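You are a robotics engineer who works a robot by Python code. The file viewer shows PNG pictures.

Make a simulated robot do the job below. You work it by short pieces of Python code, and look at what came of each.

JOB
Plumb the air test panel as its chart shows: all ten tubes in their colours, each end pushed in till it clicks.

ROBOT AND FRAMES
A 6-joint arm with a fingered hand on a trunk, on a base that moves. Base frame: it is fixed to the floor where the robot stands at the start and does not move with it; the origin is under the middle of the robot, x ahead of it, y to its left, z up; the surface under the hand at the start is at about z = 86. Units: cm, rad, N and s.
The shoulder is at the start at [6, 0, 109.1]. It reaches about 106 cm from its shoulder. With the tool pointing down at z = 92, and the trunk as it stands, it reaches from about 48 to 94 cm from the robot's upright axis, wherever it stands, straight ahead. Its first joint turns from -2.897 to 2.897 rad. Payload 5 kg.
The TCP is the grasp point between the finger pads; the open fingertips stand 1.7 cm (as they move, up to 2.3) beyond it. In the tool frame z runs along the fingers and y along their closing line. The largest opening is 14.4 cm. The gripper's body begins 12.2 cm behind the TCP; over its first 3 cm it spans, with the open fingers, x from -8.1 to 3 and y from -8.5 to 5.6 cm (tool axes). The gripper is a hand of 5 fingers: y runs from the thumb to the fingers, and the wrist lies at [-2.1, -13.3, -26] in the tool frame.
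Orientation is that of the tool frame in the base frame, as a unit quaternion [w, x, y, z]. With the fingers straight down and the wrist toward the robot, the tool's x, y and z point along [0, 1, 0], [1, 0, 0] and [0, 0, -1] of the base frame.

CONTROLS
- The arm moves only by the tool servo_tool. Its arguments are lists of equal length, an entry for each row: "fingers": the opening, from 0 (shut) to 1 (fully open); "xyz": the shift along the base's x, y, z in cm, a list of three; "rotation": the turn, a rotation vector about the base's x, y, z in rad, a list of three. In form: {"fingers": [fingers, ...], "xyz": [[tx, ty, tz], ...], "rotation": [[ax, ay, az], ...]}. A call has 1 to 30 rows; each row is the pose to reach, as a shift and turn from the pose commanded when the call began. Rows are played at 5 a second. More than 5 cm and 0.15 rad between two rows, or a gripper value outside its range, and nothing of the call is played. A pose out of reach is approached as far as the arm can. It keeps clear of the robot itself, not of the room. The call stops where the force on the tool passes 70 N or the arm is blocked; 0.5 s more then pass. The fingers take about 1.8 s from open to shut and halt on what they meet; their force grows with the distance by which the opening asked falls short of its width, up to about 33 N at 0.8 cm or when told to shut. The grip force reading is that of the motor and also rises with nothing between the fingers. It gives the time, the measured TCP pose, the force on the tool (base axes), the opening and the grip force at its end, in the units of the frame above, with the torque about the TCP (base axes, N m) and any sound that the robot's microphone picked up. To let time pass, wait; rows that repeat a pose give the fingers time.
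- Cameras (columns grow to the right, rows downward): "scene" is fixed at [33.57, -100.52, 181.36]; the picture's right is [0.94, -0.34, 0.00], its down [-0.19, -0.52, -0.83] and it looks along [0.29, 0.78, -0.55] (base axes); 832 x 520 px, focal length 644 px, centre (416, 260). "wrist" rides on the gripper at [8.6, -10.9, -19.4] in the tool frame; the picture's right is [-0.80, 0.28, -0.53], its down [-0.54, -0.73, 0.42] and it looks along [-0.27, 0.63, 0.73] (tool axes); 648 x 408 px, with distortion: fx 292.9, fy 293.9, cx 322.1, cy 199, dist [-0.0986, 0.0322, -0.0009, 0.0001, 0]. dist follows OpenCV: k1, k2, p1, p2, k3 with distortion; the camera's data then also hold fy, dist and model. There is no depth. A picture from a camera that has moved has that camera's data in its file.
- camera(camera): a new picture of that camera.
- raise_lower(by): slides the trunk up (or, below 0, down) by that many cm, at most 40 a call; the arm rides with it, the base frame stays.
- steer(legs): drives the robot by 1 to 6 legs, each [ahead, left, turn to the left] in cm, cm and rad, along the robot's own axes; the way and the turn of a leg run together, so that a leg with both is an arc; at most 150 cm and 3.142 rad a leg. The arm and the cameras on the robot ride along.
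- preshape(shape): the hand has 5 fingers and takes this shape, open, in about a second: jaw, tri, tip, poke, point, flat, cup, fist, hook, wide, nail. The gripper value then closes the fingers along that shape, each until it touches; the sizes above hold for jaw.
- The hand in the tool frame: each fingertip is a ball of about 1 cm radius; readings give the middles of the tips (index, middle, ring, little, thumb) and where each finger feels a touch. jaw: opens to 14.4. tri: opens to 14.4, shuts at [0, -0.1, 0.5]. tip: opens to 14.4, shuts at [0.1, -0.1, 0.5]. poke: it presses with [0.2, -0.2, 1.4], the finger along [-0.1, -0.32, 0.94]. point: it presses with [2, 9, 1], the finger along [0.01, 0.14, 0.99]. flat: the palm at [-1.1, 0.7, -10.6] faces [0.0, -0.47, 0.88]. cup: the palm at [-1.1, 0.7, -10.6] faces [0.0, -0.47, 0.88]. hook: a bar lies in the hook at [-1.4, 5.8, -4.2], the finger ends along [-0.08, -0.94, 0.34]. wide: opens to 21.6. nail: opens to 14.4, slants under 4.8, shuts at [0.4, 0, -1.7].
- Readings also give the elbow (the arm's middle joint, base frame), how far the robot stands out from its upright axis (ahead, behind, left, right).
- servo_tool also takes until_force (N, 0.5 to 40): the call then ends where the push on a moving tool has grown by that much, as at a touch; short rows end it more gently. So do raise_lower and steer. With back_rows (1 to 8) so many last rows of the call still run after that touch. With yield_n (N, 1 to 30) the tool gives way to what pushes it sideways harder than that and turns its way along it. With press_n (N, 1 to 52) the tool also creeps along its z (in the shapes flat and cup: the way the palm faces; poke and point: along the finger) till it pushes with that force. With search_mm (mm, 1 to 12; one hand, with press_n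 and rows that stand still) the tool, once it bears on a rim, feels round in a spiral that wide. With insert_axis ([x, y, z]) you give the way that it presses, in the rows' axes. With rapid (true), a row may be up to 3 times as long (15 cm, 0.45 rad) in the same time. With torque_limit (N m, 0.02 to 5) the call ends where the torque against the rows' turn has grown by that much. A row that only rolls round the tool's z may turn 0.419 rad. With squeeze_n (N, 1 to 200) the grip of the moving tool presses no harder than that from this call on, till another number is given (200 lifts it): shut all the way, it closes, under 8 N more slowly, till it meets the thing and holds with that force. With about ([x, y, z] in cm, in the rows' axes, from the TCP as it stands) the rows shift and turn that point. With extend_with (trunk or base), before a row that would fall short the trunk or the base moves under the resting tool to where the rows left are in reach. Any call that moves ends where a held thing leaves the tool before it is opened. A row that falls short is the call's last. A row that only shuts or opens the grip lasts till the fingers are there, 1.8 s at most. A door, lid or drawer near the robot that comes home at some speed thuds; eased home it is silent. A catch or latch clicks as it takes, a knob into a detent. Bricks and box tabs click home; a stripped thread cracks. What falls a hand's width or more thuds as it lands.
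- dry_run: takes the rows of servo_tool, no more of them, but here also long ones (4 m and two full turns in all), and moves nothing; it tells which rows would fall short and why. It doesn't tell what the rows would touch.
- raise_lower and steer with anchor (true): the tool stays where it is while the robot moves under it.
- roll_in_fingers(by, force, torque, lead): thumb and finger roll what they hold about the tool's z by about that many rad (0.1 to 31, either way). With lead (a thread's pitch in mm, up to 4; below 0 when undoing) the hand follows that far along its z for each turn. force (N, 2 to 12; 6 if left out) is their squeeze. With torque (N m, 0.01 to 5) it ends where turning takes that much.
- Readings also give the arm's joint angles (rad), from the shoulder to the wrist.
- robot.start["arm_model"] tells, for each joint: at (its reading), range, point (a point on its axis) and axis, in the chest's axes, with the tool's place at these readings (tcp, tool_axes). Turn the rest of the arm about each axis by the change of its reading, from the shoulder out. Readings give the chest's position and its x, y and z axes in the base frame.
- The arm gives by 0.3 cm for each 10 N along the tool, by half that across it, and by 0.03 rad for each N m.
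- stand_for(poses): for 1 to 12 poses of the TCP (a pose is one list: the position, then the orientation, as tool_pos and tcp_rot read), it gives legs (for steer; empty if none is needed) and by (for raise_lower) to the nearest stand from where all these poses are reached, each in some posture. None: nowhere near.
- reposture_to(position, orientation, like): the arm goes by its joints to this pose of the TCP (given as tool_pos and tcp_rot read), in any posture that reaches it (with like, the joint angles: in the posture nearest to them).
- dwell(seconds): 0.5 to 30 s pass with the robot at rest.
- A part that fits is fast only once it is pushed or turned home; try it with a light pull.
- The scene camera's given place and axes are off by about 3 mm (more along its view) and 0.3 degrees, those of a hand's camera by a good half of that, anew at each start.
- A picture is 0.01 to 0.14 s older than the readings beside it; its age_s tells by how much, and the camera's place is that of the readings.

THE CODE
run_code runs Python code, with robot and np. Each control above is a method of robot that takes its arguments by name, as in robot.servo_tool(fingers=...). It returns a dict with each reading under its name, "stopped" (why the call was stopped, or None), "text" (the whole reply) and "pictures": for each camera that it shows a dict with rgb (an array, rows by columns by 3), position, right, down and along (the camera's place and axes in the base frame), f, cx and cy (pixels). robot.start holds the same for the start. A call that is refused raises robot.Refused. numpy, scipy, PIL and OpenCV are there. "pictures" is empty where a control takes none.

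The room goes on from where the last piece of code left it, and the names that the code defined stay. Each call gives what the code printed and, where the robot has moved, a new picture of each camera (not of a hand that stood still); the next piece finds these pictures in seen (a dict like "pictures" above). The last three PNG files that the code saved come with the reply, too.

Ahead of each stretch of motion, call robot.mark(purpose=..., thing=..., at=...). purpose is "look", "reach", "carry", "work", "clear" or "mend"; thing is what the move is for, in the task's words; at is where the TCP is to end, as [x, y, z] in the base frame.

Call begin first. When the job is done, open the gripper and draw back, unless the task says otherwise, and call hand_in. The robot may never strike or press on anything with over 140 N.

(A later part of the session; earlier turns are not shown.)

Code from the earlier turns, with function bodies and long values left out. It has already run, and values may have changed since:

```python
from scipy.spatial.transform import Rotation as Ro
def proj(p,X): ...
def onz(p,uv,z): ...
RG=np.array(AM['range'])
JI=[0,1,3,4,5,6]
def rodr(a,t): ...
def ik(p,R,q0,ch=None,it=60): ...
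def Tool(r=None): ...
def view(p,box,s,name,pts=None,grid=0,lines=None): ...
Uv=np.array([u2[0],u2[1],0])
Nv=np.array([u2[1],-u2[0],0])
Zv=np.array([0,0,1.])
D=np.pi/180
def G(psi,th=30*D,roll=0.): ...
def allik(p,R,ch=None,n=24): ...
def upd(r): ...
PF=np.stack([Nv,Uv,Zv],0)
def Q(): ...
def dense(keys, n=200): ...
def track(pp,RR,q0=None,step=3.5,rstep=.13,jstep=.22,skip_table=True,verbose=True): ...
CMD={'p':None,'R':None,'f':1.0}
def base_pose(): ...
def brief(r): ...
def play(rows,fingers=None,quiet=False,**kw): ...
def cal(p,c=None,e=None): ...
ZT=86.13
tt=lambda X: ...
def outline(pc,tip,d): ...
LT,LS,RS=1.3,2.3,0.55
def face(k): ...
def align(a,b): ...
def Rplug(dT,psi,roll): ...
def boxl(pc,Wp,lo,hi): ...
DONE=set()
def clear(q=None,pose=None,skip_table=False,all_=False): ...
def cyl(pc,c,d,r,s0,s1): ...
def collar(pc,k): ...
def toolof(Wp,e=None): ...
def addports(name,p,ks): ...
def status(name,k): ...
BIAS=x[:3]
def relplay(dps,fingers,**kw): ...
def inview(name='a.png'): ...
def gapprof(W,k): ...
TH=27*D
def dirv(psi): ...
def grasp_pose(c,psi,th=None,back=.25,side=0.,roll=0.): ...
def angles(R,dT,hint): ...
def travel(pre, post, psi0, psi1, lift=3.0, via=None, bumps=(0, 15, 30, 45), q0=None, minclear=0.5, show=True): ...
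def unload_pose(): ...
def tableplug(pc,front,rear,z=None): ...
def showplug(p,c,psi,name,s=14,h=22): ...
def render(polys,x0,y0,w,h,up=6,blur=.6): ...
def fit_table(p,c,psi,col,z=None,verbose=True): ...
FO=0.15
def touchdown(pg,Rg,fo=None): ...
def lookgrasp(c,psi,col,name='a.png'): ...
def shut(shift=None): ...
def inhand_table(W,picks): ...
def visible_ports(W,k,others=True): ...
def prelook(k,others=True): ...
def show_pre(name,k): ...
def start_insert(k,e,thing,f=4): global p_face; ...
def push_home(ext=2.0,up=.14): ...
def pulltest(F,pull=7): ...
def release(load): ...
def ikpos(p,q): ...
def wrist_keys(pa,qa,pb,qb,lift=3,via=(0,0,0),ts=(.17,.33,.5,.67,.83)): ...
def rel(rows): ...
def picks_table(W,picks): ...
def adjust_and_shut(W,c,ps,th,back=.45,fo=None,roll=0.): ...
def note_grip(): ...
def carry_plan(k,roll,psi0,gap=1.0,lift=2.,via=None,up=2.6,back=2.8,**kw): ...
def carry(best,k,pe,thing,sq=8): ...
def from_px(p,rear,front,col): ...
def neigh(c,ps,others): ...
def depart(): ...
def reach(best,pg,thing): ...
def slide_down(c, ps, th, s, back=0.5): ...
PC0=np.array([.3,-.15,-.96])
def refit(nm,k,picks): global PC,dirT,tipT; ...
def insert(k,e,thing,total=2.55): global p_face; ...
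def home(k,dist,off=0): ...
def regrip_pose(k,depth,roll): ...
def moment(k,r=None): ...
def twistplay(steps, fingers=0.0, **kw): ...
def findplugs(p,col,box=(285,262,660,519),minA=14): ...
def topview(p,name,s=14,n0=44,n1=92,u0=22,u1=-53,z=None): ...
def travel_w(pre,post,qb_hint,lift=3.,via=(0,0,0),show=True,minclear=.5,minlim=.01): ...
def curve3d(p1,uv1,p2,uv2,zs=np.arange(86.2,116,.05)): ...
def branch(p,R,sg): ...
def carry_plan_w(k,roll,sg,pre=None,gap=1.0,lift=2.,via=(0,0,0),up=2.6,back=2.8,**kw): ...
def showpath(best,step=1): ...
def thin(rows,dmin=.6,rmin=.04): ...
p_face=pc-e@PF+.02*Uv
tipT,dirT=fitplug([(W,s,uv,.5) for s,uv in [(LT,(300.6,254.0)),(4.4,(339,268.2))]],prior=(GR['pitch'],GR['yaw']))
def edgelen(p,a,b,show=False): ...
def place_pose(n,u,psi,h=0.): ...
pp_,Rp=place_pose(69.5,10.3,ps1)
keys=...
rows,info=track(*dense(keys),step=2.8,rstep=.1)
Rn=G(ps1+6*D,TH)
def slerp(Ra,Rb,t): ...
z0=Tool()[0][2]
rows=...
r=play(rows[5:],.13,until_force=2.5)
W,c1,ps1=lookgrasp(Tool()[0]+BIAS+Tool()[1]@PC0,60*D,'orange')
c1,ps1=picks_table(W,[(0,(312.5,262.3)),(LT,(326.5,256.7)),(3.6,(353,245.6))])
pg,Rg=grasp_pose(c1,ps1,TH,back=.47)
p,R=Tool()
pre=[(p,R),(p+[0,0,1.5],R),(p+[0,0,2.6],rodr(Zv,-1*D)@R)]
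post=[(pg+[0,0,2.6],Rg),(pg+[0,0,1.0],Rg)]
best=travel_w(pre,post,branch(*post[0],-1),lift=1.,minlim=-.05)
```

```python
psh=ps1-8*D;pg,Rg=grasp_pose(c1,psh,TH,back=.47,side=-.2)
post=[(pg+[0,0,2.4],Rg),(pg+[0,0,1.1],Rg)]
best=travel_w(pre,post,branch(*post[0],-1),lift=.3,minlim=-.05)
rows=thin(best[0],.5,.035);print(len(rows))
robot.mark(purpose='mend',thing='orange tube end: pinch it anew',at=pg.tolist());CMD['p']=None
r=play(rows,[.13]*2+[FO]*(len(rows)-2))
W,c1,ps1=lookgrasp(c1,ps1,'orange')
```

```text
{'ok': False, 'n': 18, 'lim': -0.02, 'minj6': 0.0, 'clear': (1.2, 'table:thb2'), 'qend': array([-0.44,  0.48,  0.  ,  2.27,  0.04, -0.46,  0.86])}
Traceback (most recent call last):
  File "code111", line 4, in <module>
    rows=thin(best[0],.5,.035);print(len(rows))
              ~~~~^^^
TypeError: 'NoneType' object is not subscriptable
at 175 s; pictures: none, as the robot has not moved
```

```python
def keys_w(pre,post,qb_hint,lift=3.,via=(0,0,0)):
    q=Q()
    for p,R in pre: q=ik(p,R,q)[0]
    qb=ik(*post[0],qb_hint)[0]
    mk=wrist_keys(pre[-1][0],q,post[0][0],qb,lift=lift,via=np.array(via,float))
    return pre+[(a,b) for a,b,c in mk]+post
def dry(rows):
    p0,R0=Tool()
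    r=robot.dry_run(fingers=[CMD['f']]*len(rows),xyz=[(p-p0).tolist() for p,R in rows],rotation=[Ro.from_matrix(R@R0.T).as_rotvec().tolist() for p,R in rows]);print(r['text'][:900])
for lf in (.3,.6,1.):
    rows,info=track(*dense(keys_w(pre,post,branch(*post[0],-1),lift=lf),240))
    if info['ok']: break
rows=thin(rows,.5,.035);showpath((rows,info));dry(rows)
```

```text
{'ok': False, 'n': 18, 'lim': -0.02, 'minj6': 0.0, 'clear': (1.2, 'table:thb2'), 'qend': array([-0.44,  0.48,  0.  ,  2.27,  0.04, -0.46,  0.86])}
{'ok': True, 'n': 18, 'lim': -0.02, 'minj6': 0.0, 'clear': (1.2, 'table:thb2'), 'qend': array([-0.44,  0.48,  0.  ,  2.27,  0.04, -0.46,  0.86])}
[69.6 10.3 88.3] psi 50 pitch 3 [-0.77  0.52  0.    2.16 -1.84  0.69  2.96] (2.8, 'table:thb2')
[69.6 10.1 89.5] psi 51 pitch 0 [-0.74  0.47  0.    2.14 -1.66  0.61  2.77] (4.1, 'board:cam')
[69.6  9.9 89.6] psi 54 pitch -2 [-0.69  0.46  0.    2.12 -1.48  0.5   2.56] (4.5, 'table:lit')
[69.7  9.6 89.7] psi 57 pitch -3 [-0.63  0.44  0.    2.11 -1.3   0.4   2.35] (4.5, 'table:lit')
[69.7  9.3 89.7] psi 62 pitch -2 [-0.56  0.43  0.    2.11 -1.11  0.26  2.15] (4.2, 'table:lit')
[69.7  9.1 89.7] psi 66 pitch 0 [-0.52  0.43  0.    2.12 -0.93  0.16  1.94] (3.8, 'table:lit')
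[69.6  8.8 89.7] psi 70 pitch 3 [-0.47  0.43  0.    2.14 -0.8   0.04  1.78] (3.5, 'table:lit')
[69.6  8.7 89.7] psi 72 pitch 4 [-0.45  0.43  0.    2.16 -0.54 -0.02  1.51] (3.3, 'table:lit')
[69.5  8.5 89.6] psi 76 pitch 5 [-0.43  0.44  0.    2.19 -0.46 -0.13  1.4 ] (3.1, 'table:lit')
[69.4  8.3 89.4] psi 80 pitch 6 [-0.42  0.44  0.    2.22 -0.28 -0.24  1.2 ] (3.2, 'table:lit')
[69.3  8.1 89.3] psi 84 pitch 5 [-0.43  0.44  0.    2.26 -0.1  -0.34  0.99] (3.5, 'table:lit')
[69.3  8.  88.9] psi 86 pitch 4 [-0.44  0.45  0.    2.28  0.02 -0.43  0.86] (3.5, 'table:thb2')
[69.3  8.  87.8] psi 86 pitch 4 [-0.44  0.48  0.    2.27  0.04 -0.46  0.86] (2.3, 'table:thb2')
every row is in reach
fingertips at the last pose, as now bent (base frame): [[69.1, 18.9, 88.5], [66.4, 15.4, 92.3], [65.7, 12.9, 92.3], [65.5, 11.0, 92.4], [65.0, 19.1, 88.7]]
at 175 s; pictures: scene, wrist
```

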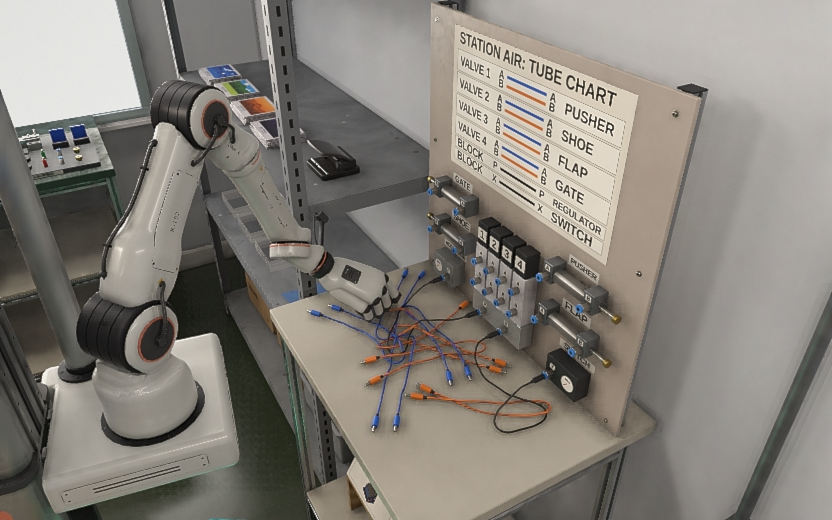

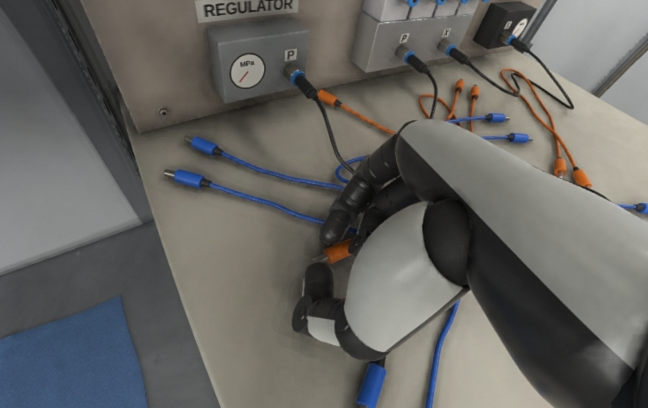

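```python
robot.mark(purpose='mend',thing='orange tube end: pinch it anew',at=pg.tolist());CMD['p']=None
r=play(rows,[.13]*2+[FO]*(len(rows)-2));print(Tool()[0]-rows[-1][0])
W,c1,ps1=lookgrasp(c1,ps1,'orange')
```

```text
t=178.3 pos=[67.12, 19.43, 86.83] F=[0.8, 0.2, -0.5] T=[0.02, -0.03, 0.04] w=2.03 g=0.0 q=[-0.443, 0.478, 0.0, 2.274, 0.047, -0.447, 0.848] stop=None | joints allow a turn about the tool's z of: [0.175, -4.363]
[-0.05 -0.04  0.06]
plug [67.46 20.18 86.7 ] nuz [69.87  8.8  86.7 ] psi 110.4 corr 0.914
plug centre in tool [0.49 0.13 0.63] dir [ 0.82 -0.41  0.41]
at 178 s; pictures: scene, wrist, a.png
```

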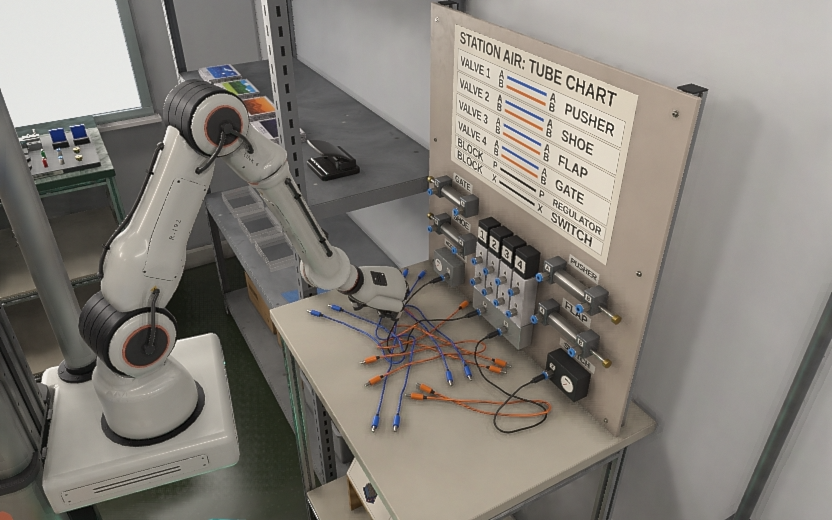

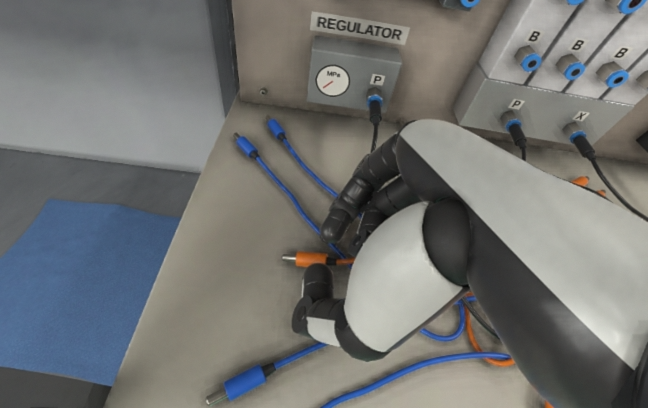

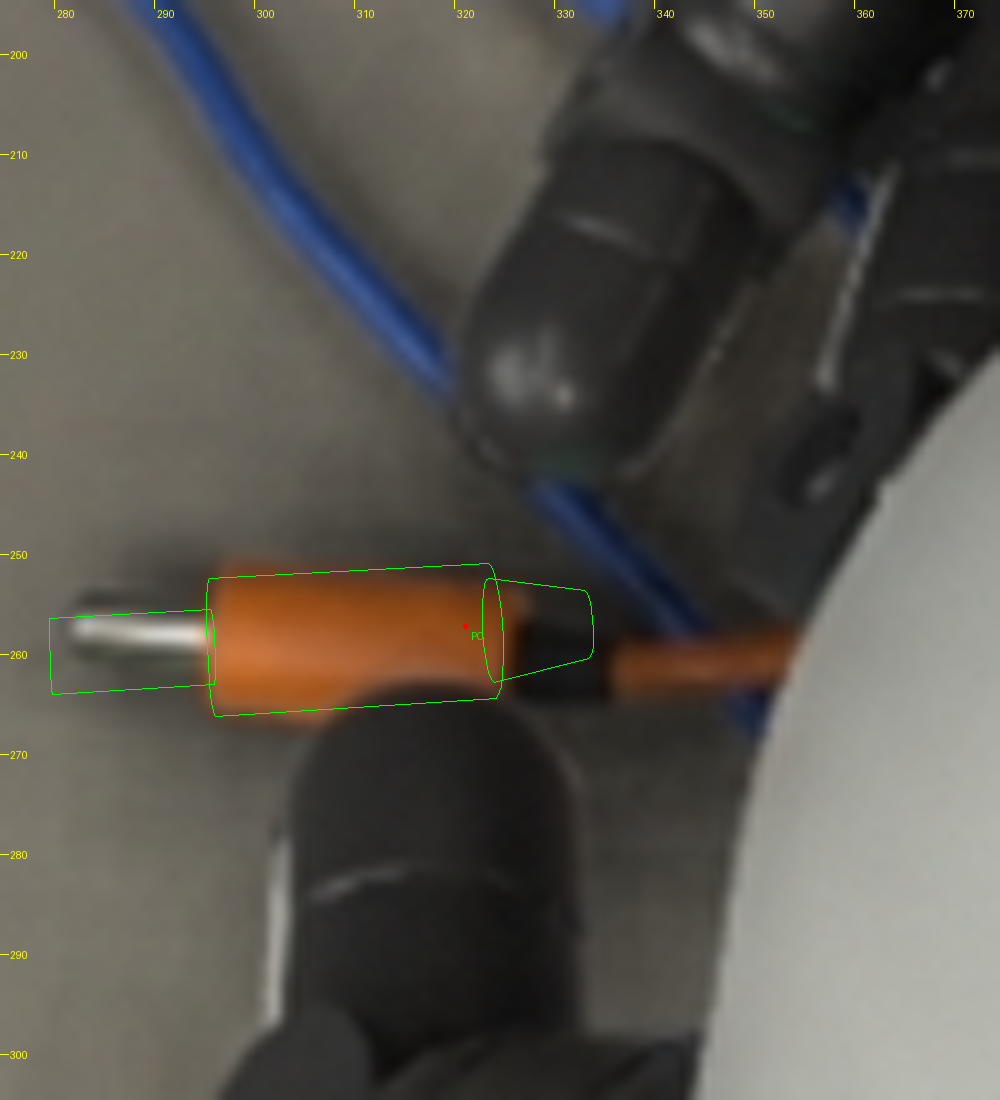

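```python
c1,ps1=picks_table(W,[(0,(281.3,257.3)),(LT,(295.3,258.3)),(3.6,(326.5,260.3)),(4.4,(335.7,261.7))])
def rel(W,uvs,c,ps,z=None,tag=''):
    pc=cal(W);d=dirv(ps);l=np.cross(Zv,d)
    print(tag,[tuple(np.round([(X-c)@d,(X-c)@l],1).tolist()) for X in [onz(pc,uv,z or ZT+.2) for uv in uvs]])
rel(W,[(289,195),(303,217),(319,233),(330,245),(343,257),(351,267)],c1,ps1,tag='b1 leg')
rel(W,[(275,366),(300,355),(325,345)],c1,ps1,tag='b3 leg')
rel(W,[(335,402),(380,383),(420,366),(470,355)],c1,ps1,tag='b4 leg')
```

```text
plug [67.4  20.04 86.7 ] psi 101.8 scale 1.03
b1 leg [(2.4, -6.8), (0.9, -4.4), (-0.6, -2.8), (-1.6, -1.7), (-2.7, -0.6), (-3.4, 0.2)]
b3 leg [(2.1, 7.9), (0.5, 7.1), (-1.3, 6.4)]
b4 leg [(-2.0, 9.9), (-5.1, 8.7), (-8.1, 7.6), (-12.2, 6.8)]
at 178 s; pictures: none, as the robot has not moved
```

```python
th=TH;psh=ps1+1*D
pa,Rg=grasp_pose(c1,psh,th,back=-.35,side=.15);pg,Rg=grasp_pose(c1,psh,th,back=.47,side=.05)
p,R=base_pose()
rows=[(p+(pa+[0,0,.95]-p)*t,slerp(R,Rg,t)) for t in (.35,.7,1)]
r=play(rows,[.14,.135,.13])
r=play([(pa+[0,0,z],Rg) for z in np.arange(.7,-.75,-.2)],.13,until_force=2.5)
z=Tool()[0][2]
if z<85.65:
    r=relplay([(pg-pa)*t+[0,0,.03] for t in (.3,.65,1,1)],.13,until_force=5)
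W,c1,ps1=lookgrasp(c1,ps1,'orange');print(r['fingertips'])
```

```text
t=179.3 pos=[67.21, 20.42, 86.69] F=[0.4, -0.3, 0.3] T=[-0.01, 0.02, 0.0] w=1.98 g=0.0 q=[-0.346, 0.525, 0.0, 2.182, -0.675, -0.476, 1.269] stop=None | joints allow a turn about the tool's z of: [0.349, -4.363]
t=181.4 pos=[67.03, 20.33, 85.56] F=[0.2, -0.5, 1.7] T=[-0.03, -0.07, 0.02] w=1.85 g=0.0 q=[-0.346, 0.557, 0.0, 2.178, -0.625, -0.501, 1.229] stop=stopped in row 8: the force on the tool changed by as much as was asked; the commanded pose now lies on the row's line, as far along as the tool got | touch: [[-0.2, 1.31, -0.69], -, -, -, -] | joints allow a turn about the tool's z of: [0.349, -4.363] | stopped in row 8: the force on the tool changed by as much as was asked; the commanded pose now lies on the row's line, as far along as the tool got
t=182.6 pos=[67.36, 19.52, 85.57] F=[-0.5, 0.6, 0.9] T=[-0.01, -0.03, 0.01] w=1.93 g=0.0 q=[-0.325, 0.555, 0.0, 2.178, -0.658, -0.506, 1.244] stop=None | joints allow a turn about the tool's z of: [0.349, -4.363]
plug [67.85 19.84 86.7 ] nuz [70.19  8.4  86.7 ] psi 97.1 corr 0.980
plug centre in tool [ 0.59  0.48 -0.87] dir [0.89 0.1  0.45]
[[0.45, 2.01, -1.64], [-1.2, -0.42, -6.67], [-3.53, -1.01, -7.94], [-5.1, -1.07, -8.8], [0.27, -2.09, -1.69]]
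at 183 s; pictures: scene, wrist, a.png
```

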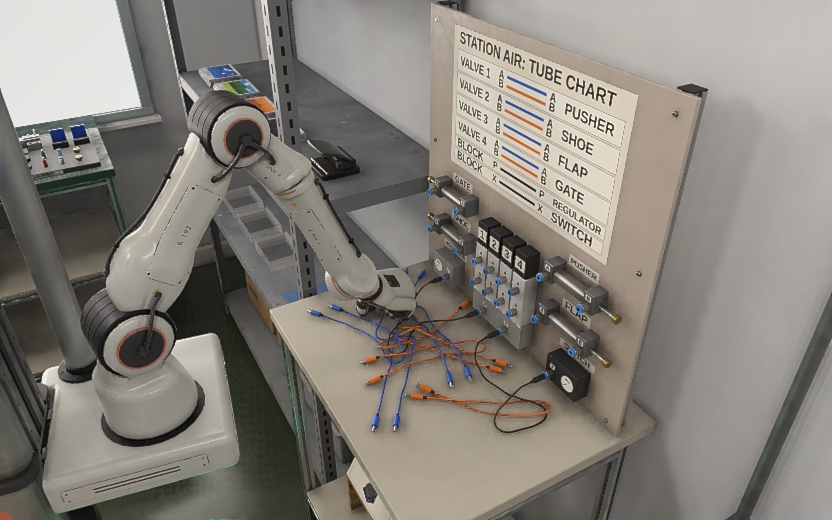

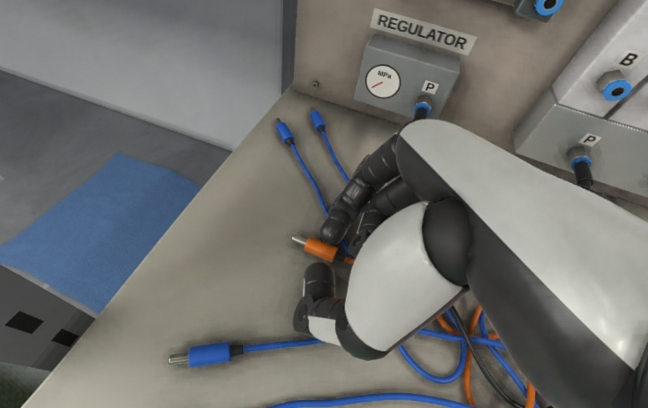

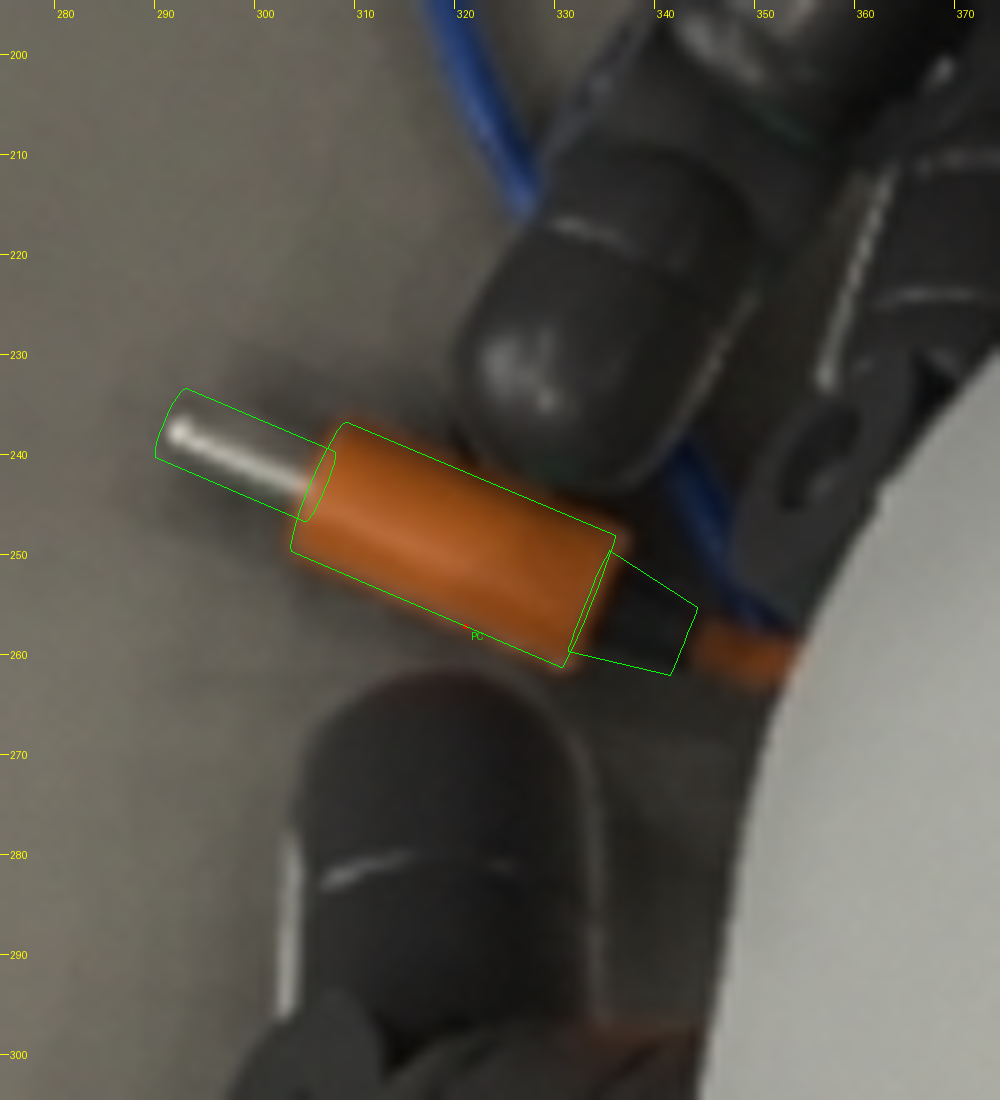

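```python
W=adjust_and_shut(W,c1+.35*np.cross(Zv,dirv(ps1)),ps1+2*D,th,back=.47)
```

```text
shift [ 0.3  -0.09  0.  ] turn 3.7
t=183.4 pos=[67.63, 19.42, 85.46] F=[0.4, 0.5, 1.5] T=[-0.05, -0.04, 0.03] w=1.94 g=0.0 q=[-0.342, 0.548, 0.0, 2.19, -0.538, -0.483, 1.178] stop=None | joints allow a turn about the tool's z of: [0.349, -4.363]
t=184.9 pos=[67.63, 19.4, 85.42] F=[0.2, -0.3, 1.6] T=[-0.04, -0.02, -0.02] w=0.34 g=5.4 q=[-0.344, 0.548, 0.0, 2.19, -0.536, -0.482, 1.176] stop=None | mean force: [0.56, 0.38, 1.63] | touch: [[0.41, 0.45, -1.1], -, -, -, [0.21, -0.56, -1.44]] | joints allow a turn about the tool's z of: [0.349, -4.363]
[[0.55, 1.13, -1.54], [-1.27, -0.58, -7.57], [-3.56, -1.08, -8.65], [-5.07, -1.02, -9.46], [0.31, -1.46, -1.82]]
at 185 s; pictures: scene, wrist, a.png
```

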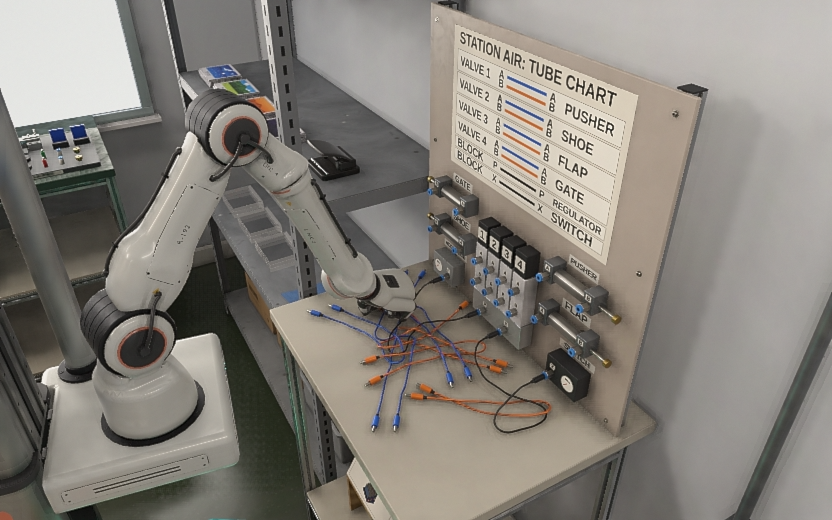

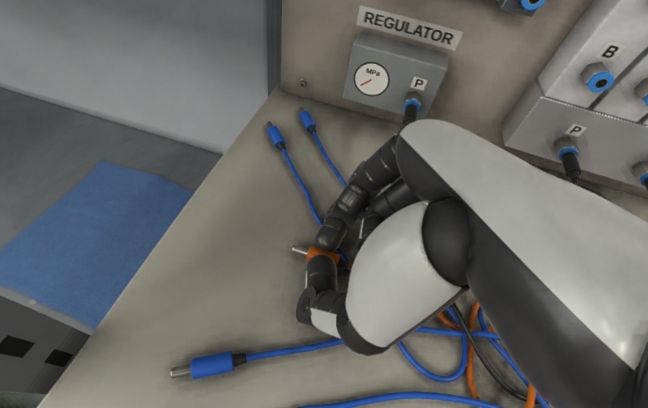

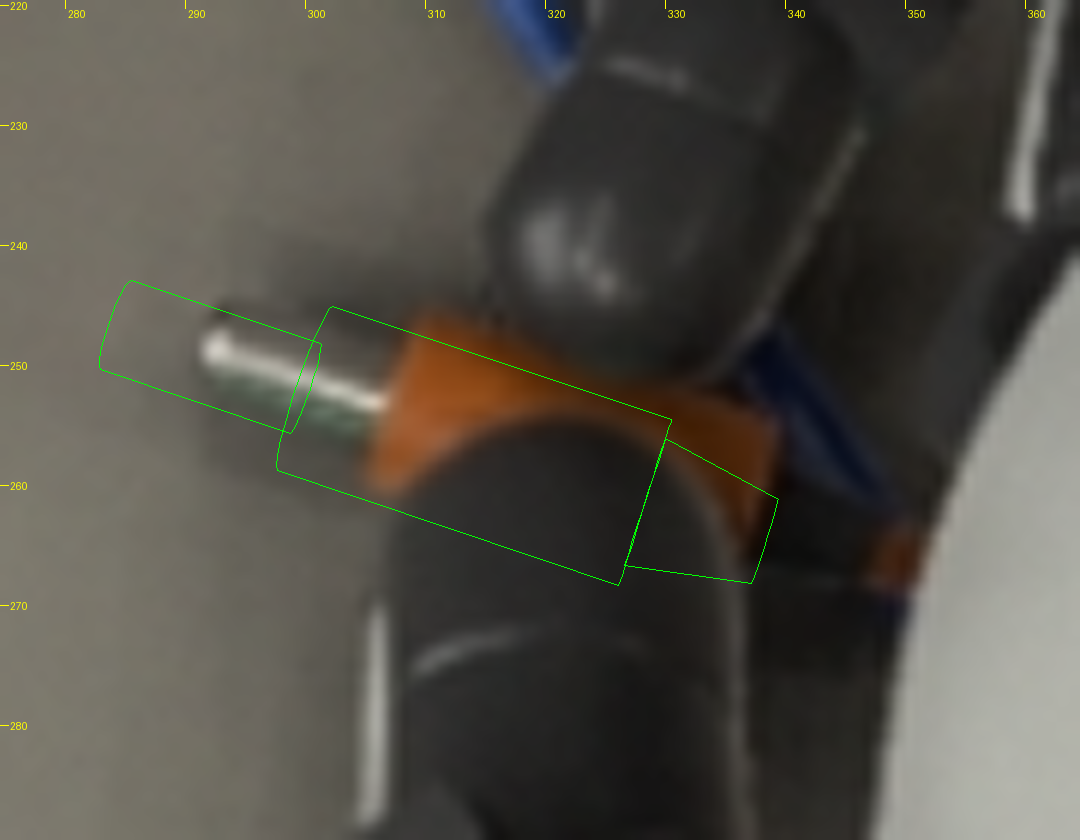

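```python
tipT,dirT=inhand_table(W,[(0,(291,248.3)),(LT,(306.7,253.2)),(3.6,(337.3,262.8)),(4.4,(347.3,266))]);note_grip()
p,R=Tool()
pre=[(p,R),(p+[0,0,1.2],R),(p+[0,0,3.],R)]
best,pe=carry_plan_w('shoeB',30,+1,pre=pre,lift=1.,via=-1.0*Nv-3*Uv,minclear=.5)
if best: showpath((thin(best[0]),0))
```

```text
tip [ 2.47 -0.3  -0.03] dir [ 0.89 -0.01  0.45] pitch,yaw 26.777881087122356 -0.7792383494808591 scale 1.036
{'w': 0.34, 'c': array([ 0.31, -0.27, -1.12]), 'pitch': np.float64(0.4673621916778037), 'yaw': np.float64(-0.013600274856247239)}
at full depth [-0.57  0.56  0.    1.52 -0.67  0.97  2.23] [(1.4, 'gateB:thb3'), (2.1, 'parts:idx'), (2.7, 'shoeB:idx2'), (3.4, 'shoeA:kn1')]
{'ok': True, 'n': 17, 'lim': 0.36, 'minj6': 0.0, 'clear': (1.0, 'table:thb2'), 'qend': array([-0.59,  0.5 ,  0.  ,  1.62, -0.68,  0.94,  2.28])}
[69.8  7.8 88.1] psi 100 pitch 0 [-0.34  0.51  0.    2.2  -0.59 -0.45  1.22] (2.6, 'table:thb2')
[70.   7.5 90.7] psi 97 pitch 0 [-0.35  0.44  0.    2.21 -0.68 -0.37  1.33] (5.2, 'table:lit')
[70.4  6.9 91.5] psi 91 pitch 1 [-0.36  0.41  0.    2.21 -0.67 -0.28  1.4 ] (5.7, 'table:lit')
[70.9  6.5 92.5] psi 84 pitch 2 [-0.37  0.38  0.    2.2  -0.66 -0.18  1.46] (6.4, 'table:lit')
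[71.4  6.1 93.6] psi 78 pitch 2 [-0.39  0.35  0.    2.19 -0.65 -0.08  1.53] (7.0, 'reg:idx2')
[71.9  5.9 94.7] psi 71 pitch 3 [-0.41  0.33  0.    2.17 -0.65  0.01  1.61] (7.1, 'reg:idx2')
[72.5  5.8 95.8] psi 65 pitch 3 [-0.43  0.32  0.    2.14 -0.66  0.11  1.69] (7.3, 'shoeA:kn1')
[73.1  5.9 96.8] psi 58 pitch 3 [-0.45  0.31  0.    2.12 -0.67  0.21  1.77] (7.1, 'shoeA:kn1')
[73.8  6.  97.8] psi 51 pitch 3 [-0.47  0.3   0.    2.08 -0.67  0.32  1.85] (7.1, 'shoeA:kn1')
[74.5  6.3 98.7] psi 44 pitch 3 [-0.49  0.31  0.    2.04 -0.67  0.42  1.93] (7.0, 'shoeA:kn1')
[75.3  6.7 99.6] psi 37 pitch 2 [-0.52  0.32  0.    1.99 -0.67  0.52  2.  ] (7.1, 'shoeA:kn1')
[ 76.1   7.3 100.5] psi 31 pitch 2 [-0.54  0.33  0.    1.93 -0.68  0.62  2.08] (7.1, 'shoeA:kn1')
[ 76.9   8.  101.3] psi 24 pitch 1 [-0.56  0.36  0.    1.87 -0.68  0.72  2.16] (7.3, 'shoeA:kn1')
[ 77.4   8.8 102. ] psi 17 pitch 1 [-0.59  0.38  0.    1.81 -0.68  0.81  2.25] (7.2, 'shoeB:idx')
[ 78.3   9.7 102.7] psi 10 pitch 0 [-0.61  0.41  0.    1.73 -0.69  0.91  2.32] (7.3, 'gateB:thb3')
[ 80.4   9.9 102.3] psi 9 pitch 0 [-0.6   0.47  0.    1.66 -0.68  0.93  2.3 ] (5.1, 'gateB:thb3')
[ 81.6   9.9 102.3] psi 9 pitch 0 [-0.59  0.5   0.    1.62 -0.68  0.94  2.28] (4.0, 'gateB:thb3')
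at 185 s; pictures: none, as the robot has not moved
```

```python
best=(thin(best[0]),best[1])
r=carry(best,'shoeB',pe,'orange tube end to SHOE B');print(r['fingertips'])
nm,W=prelook('shoeB')
```

```text
t=190.4 pos=[78.91, 23.73, 101.46] F=[0.7, -0.3, -1.7] T=[0.0, -0.03, 0.06] w=0.29 g=8.5 q=[-0.595, 0.497, 0.0, 1.611, -0.686, 0.956, 2.279] stop=None | touch: [[0.11, 0.37, -0.91], -, -, -, [0.52, -0.69, -0.85]] | joints allow a turn about the tool's z of: [2.443, -1.047]
[[0.55, 1.13, -1.54], [-1.21, -0.32, -8.36], [-3.58, -0.62, -9.29], [-5.27, -0.87, -10.03], [0.26, -1.44, -1.81]]
shoeB [ 0.14 -0.8 ] area ratio 0.81
gateB [ 0.31 -0.8 ] area ratio 0.95
pose err [-0.01  0.02  0.  ]
model px tip [291.67 248.45] front [307.7  253.53] end [346.48 265.67]
tip rel port (n,u,z) [-1.03  0.1   0.23] dir yaw,pitch [ 0.25 -0.07]
at 191 s; pictures: scene, wrist, a.png
```

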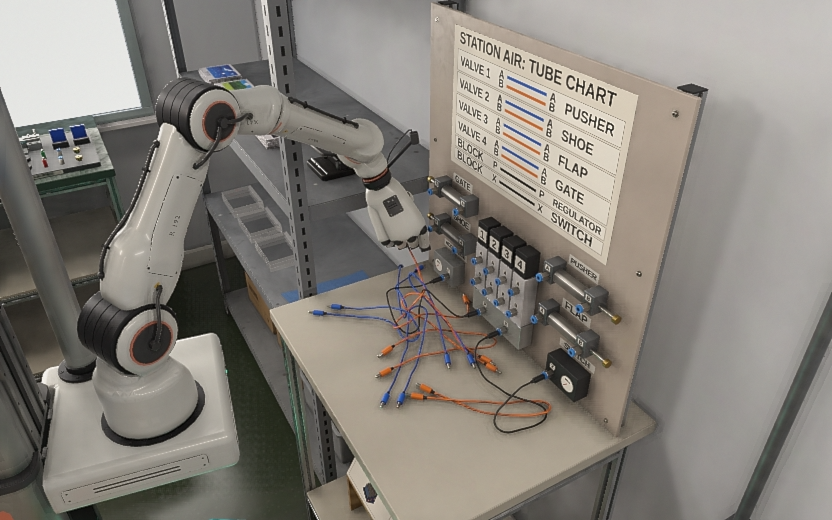

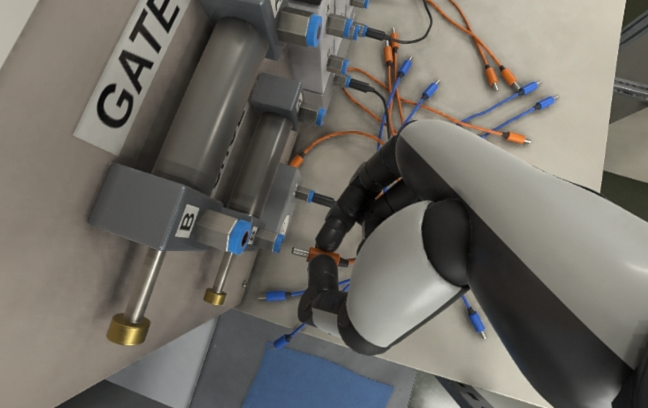

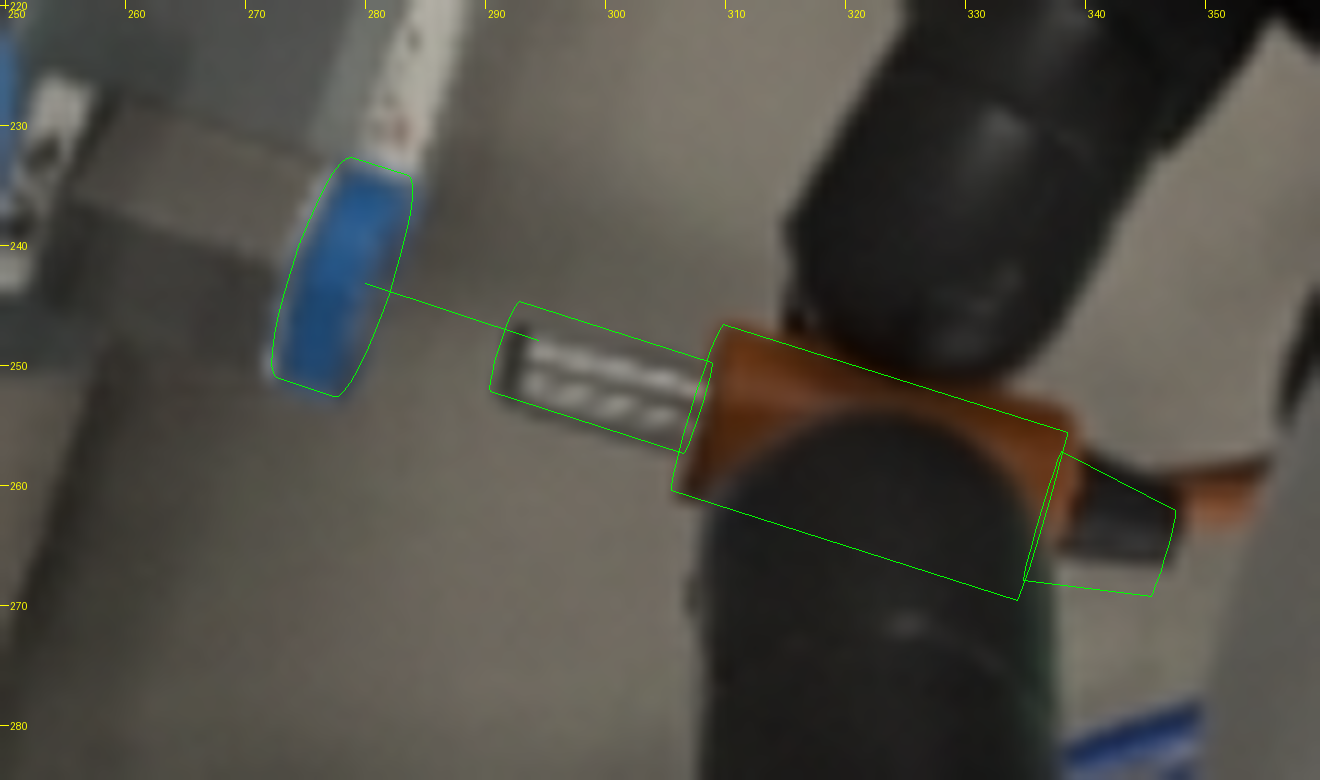

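```python
e=refit(nm,'shoeB',[(0,(291.5,249.7)),(LT,(307.7,253.6)),(3.6,(338,260)),(4.4,(347.7,262.3))])
S=seen['scene'];Sc=cal(S);P0,R0=toolof(W);u=proj(Sc,face('shoeB'))
view(S,(u[0]-35,u[1]-25,u[0]+25,u[1]+25),16,'b.png',None,10,outline(Sc,P0+R0@tipT,R0@dirT)+collar(Sc,'shoeB'))
view(S,(310,210,560,440),5,'c.png')
```

```text
tip [ 2.36 -0.32  0.12] dir [ 0.87 -0.09  0.48] pitch,yaw [28.92 -5.08] res [ 0.73  0.39  0.95 -0.05 -1.37  0.12 -0.38 -0.    0.4   0.5  -0.63  0.19 -0.94]
model px tip [291.87 249.9 ] front [308.17 253.58] end [347.51 262.3 ]
tip rel port (n,u,z) [-1.07  0.21  0.08] dir yaw,pitch [5.04 0.2 ]
at 191 s; pictures: a.png, b.png, c.png
```

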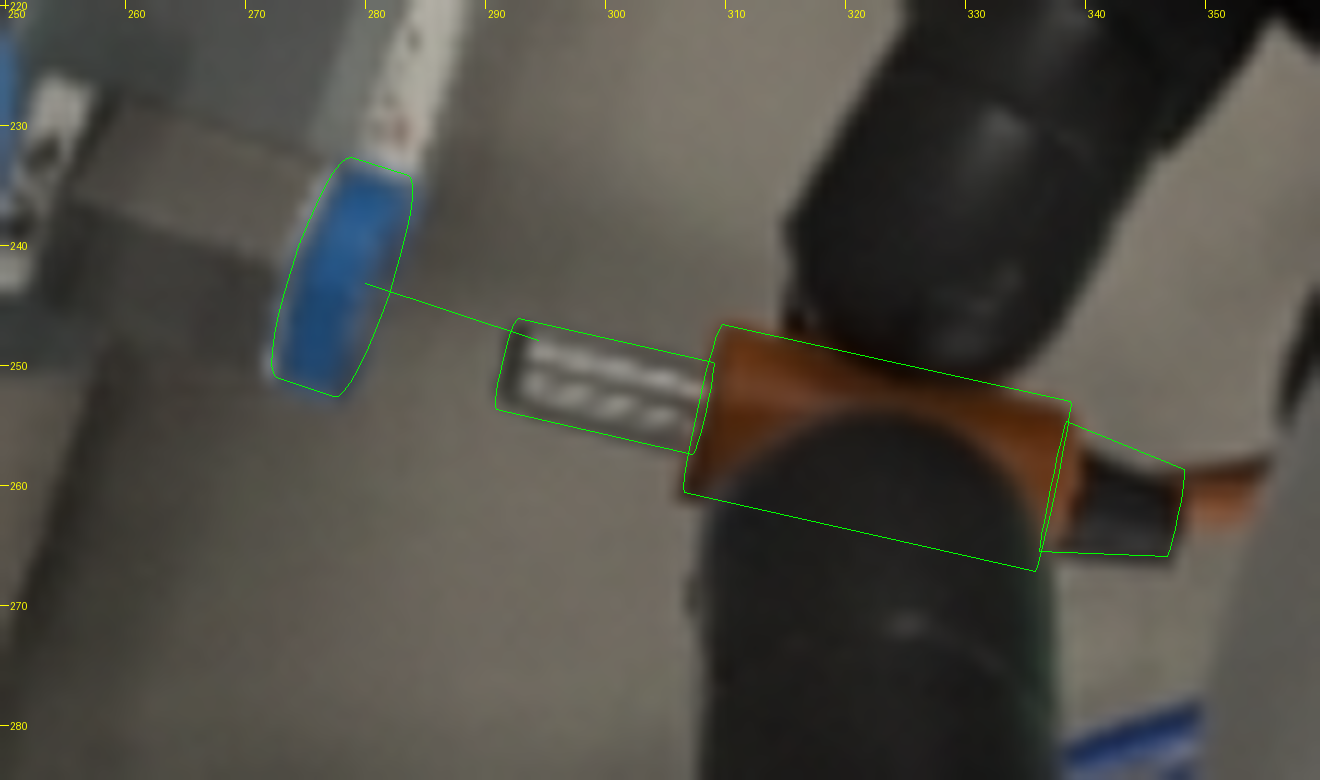

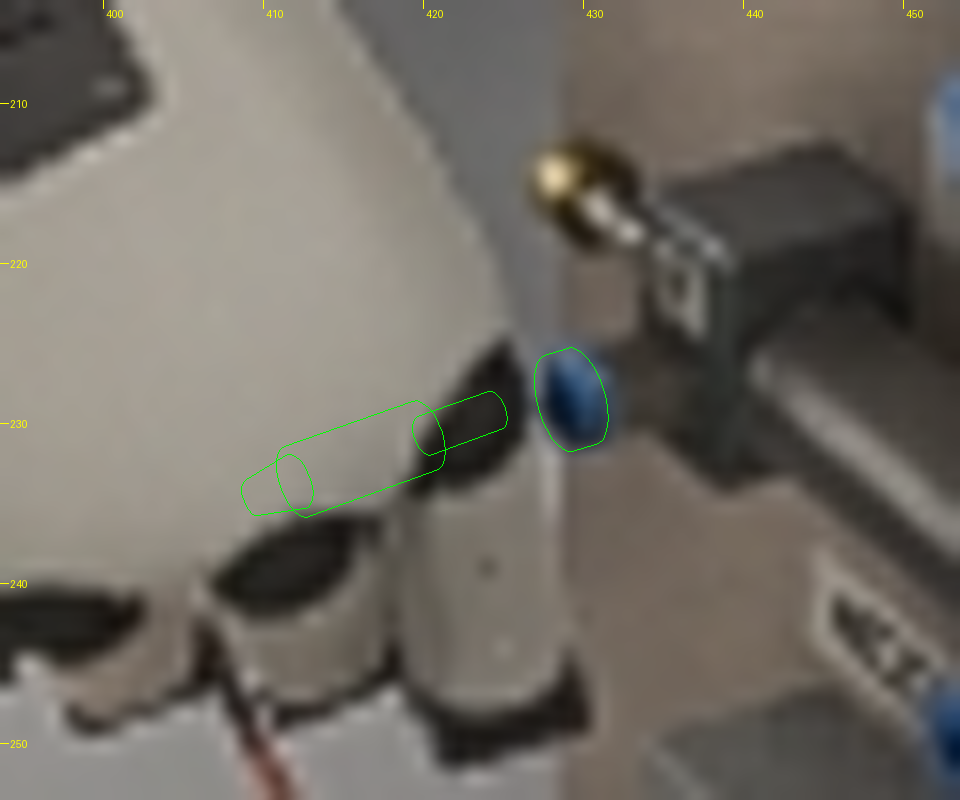

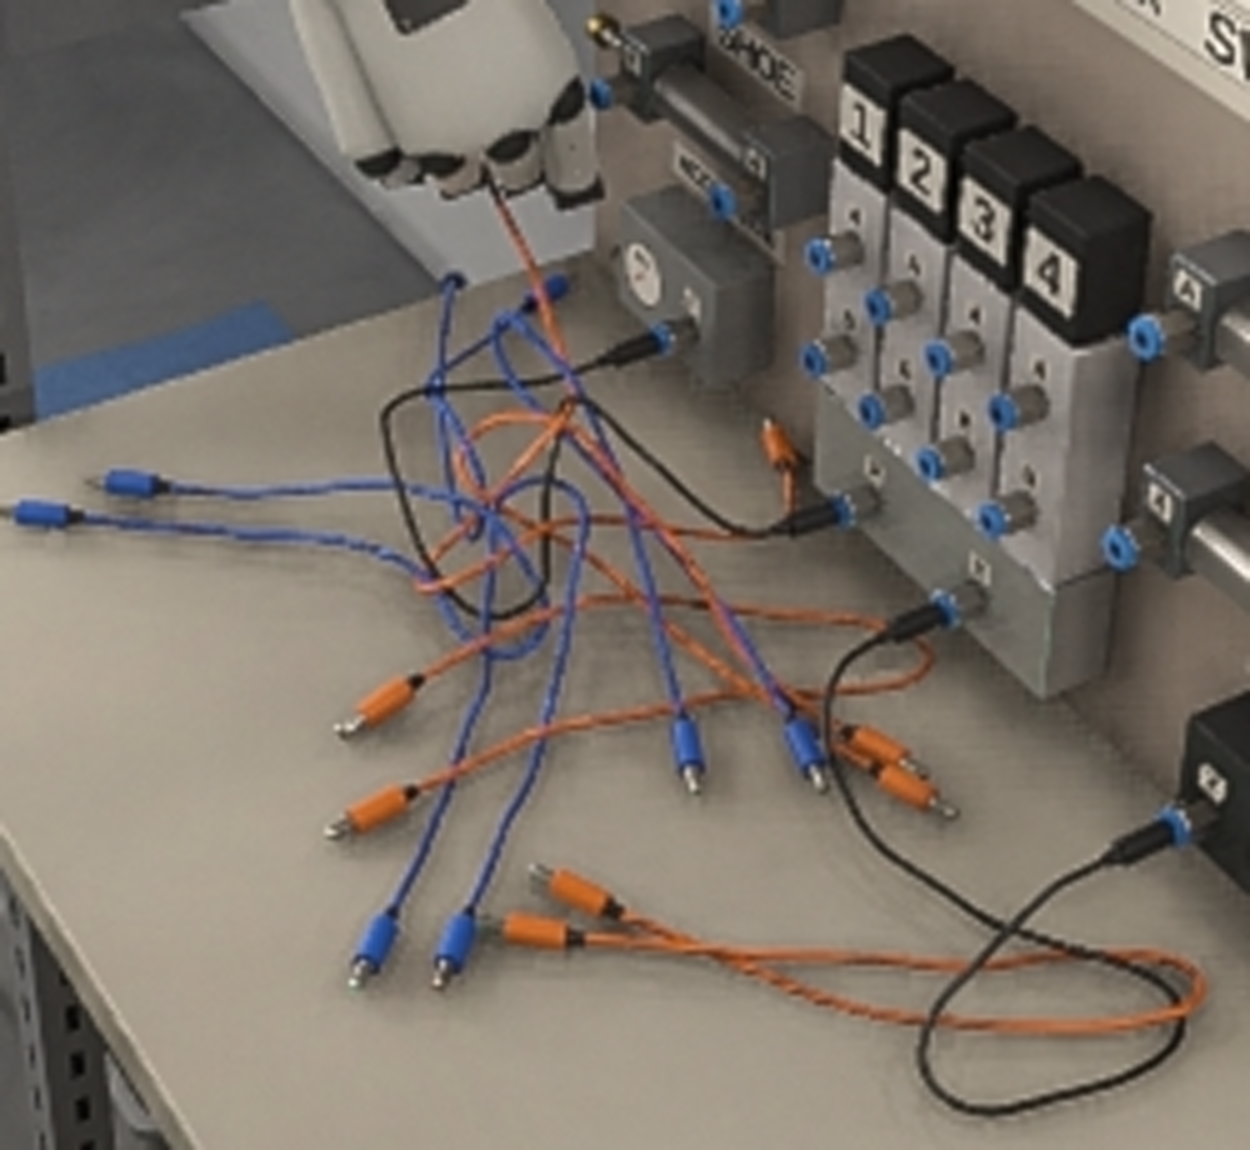

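```python
def enter(k,e,thing,yaw=0.,pitch=0.,uf=5,dmax=.45):
    # yaw, pitch: the plug's errors in degrees; they are taken out about the tip on the way in
    global p_face,R_ins,off_ins
    pc,Rc_=base_pose(); off_ins=Tool()[0]-pc
    dR=rodr(Zv,-yaw*D)@rodr(Uv,pitch*D); R_ins=dR@Rc_; t=Rc_@tipT
    p_face=pc-e@PF+.02*Uv+t-dR@t
    robot.mark(purpose='work',thing=thing,at=(p_face+1.6*Nv).tolist())
    ss=[s for s in (-.6,-.3,-.1,.1,.28,dmax) if s>e[0]+.15]
    rows=[(p_face+s*Nv,R_ins) for s in ss]
    r=play(rows,0.0,until_force=uf)
    dep=(Tool()[0]-off_ins-p_face)@PF.T; F=PF@r['ft_force']; print('depth',dep,'F',F)
    rim=(r['stopped'] and dep[0]<.24) or (dep[0]<.15 and F[0]<-3)
    if rim: print('RIM')
    return r,dep,rim
def home2(k,dist,tw=-4):
    ss=np.r_[np.linspace(.12,dist,7),dist]
    tws=np.r_[0,0,np.linspace(0,tw,5),tw]*D
    r=twistplay([(s*Nv+s*.07*Zv+s*.03*Uv,a) for s,a in zip(ss,tws)],squeeze_n=200)
    F=PF@r['ft_force'];print('depth',(Tool()[0]-off_ins-p_face)@PF.T,'F',F,r['fingertips'],'HEARD',r.get('heard'))
    inview('b.png')
    if r.get('heard'): DONE.add(k)
    return r,F
r,dep,rim=enter('shoeB',e,'orange tube end into SHOE B',yaw=4.5)
W=inview()
```

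```text
t=192.0 pos=[80.22, 23.88, 101.37] F=[-4.0, -2.4, -0.7] T=[-0.02, -0.06, -0.01] w=0.37 g=8.0 q=[-0.6, 0.546, 0.0, 1.536, -0.71, 1.023, 2.335] stop=None | touch: [[0.03, 0.48, -0.94], -, -, -, [0.48, -0.62, -0.85]] | joints allow a turn about the tool's z of: [2.269, -1.047]
depth [ 0.23 -0.05 -0.01] F [-4.34 -1.71 -0.7 ]
at 192 s; pictures: scene, wrist, a.png
```

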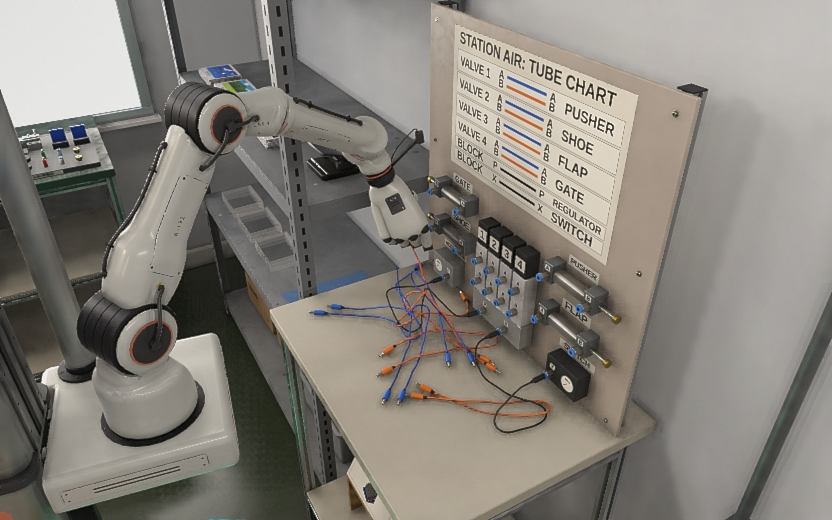

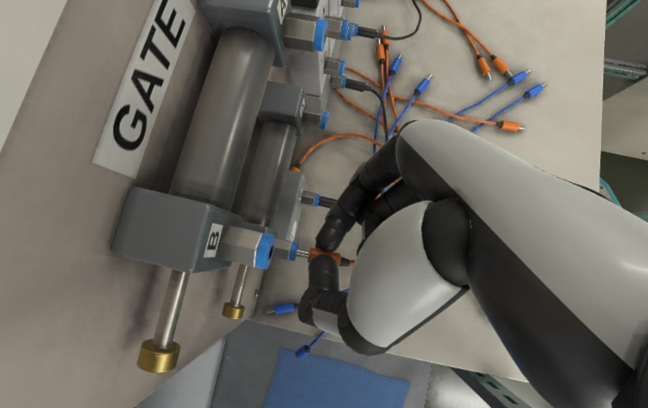

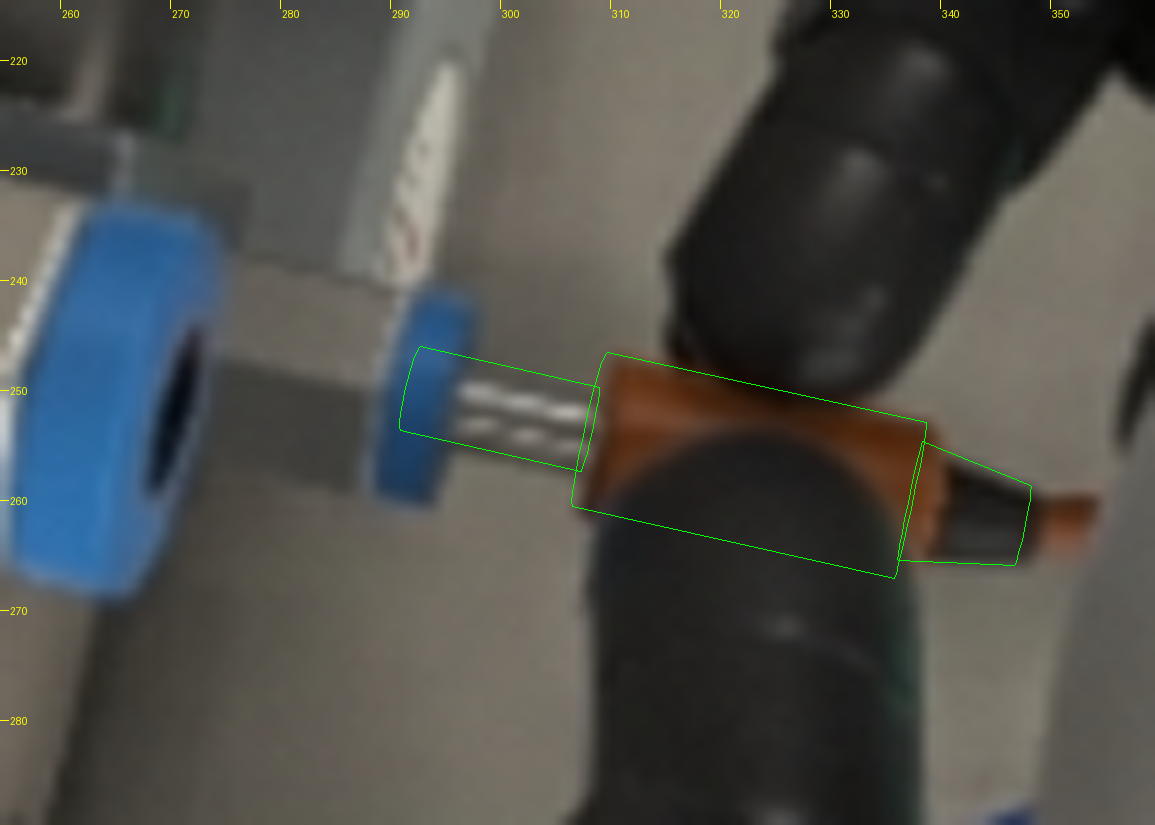

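```python
r=upd(robot.dwell(seconds=.6));print(brief(r));print(PF@np.array(r.get('mean force',r['ft_force'])))
nm,W=prelook('shoeB')
e=refit(nm,'shoeB',[(LT,(308.5,254.2)),(3.6,(339,260.2)),(4.4,(348.7,262.3))])
```

```text
t=193.1 pos=[80.34, 23.91, 101.5] F=[-4.7, -2.3, -0.1] T=[0.01, -0.09, 0.0] w=0.31 g=8.1 q=[-0.6, 0.546, 0.0, 1.534, -0.712, 1.025, 2.335] stop=None | mean force: [-4.59, -2.09, -1.2] | touch: [[-0.04, 0.46, -0.8], -, -, -, [0.41, -0.76, -0.84]]
[-4.87 -1.31 -1.2 ]
shoeB [0.11 0.42] area ratio 0.82
gateB [0.46 0.8 ] area ratio 0.90
pose err [ 0.02 -0.01  0.  ]
model px tip [291.91 249.9 ] front [308.21 253.58] end [347.52 262.3 ]
tip rel port (n,u,z) [ 0.32 -0.06 -0.09] dir yaw,pitch [0.22 0.15]
tip [ 2.23 -0.32  0.19] dir [ 0.85 -0.09  0.52] pitch,yaw [31.55 -4.89] res [ 1.33  0.24 -1.25  0.07 -0.11 -0.03  0.26  0.31 -0.37  0.42 -0.9 ]
model px tip [292.91 250.98] front [309.17 254.32] end [348.64 262.29]
tip rel port (n,u,z) [ 0.23  0.01 -0.19] dir yaw,pitch [ 1.36 -2.22]
at 193 s; pictures: scene, wrist, a.png
```

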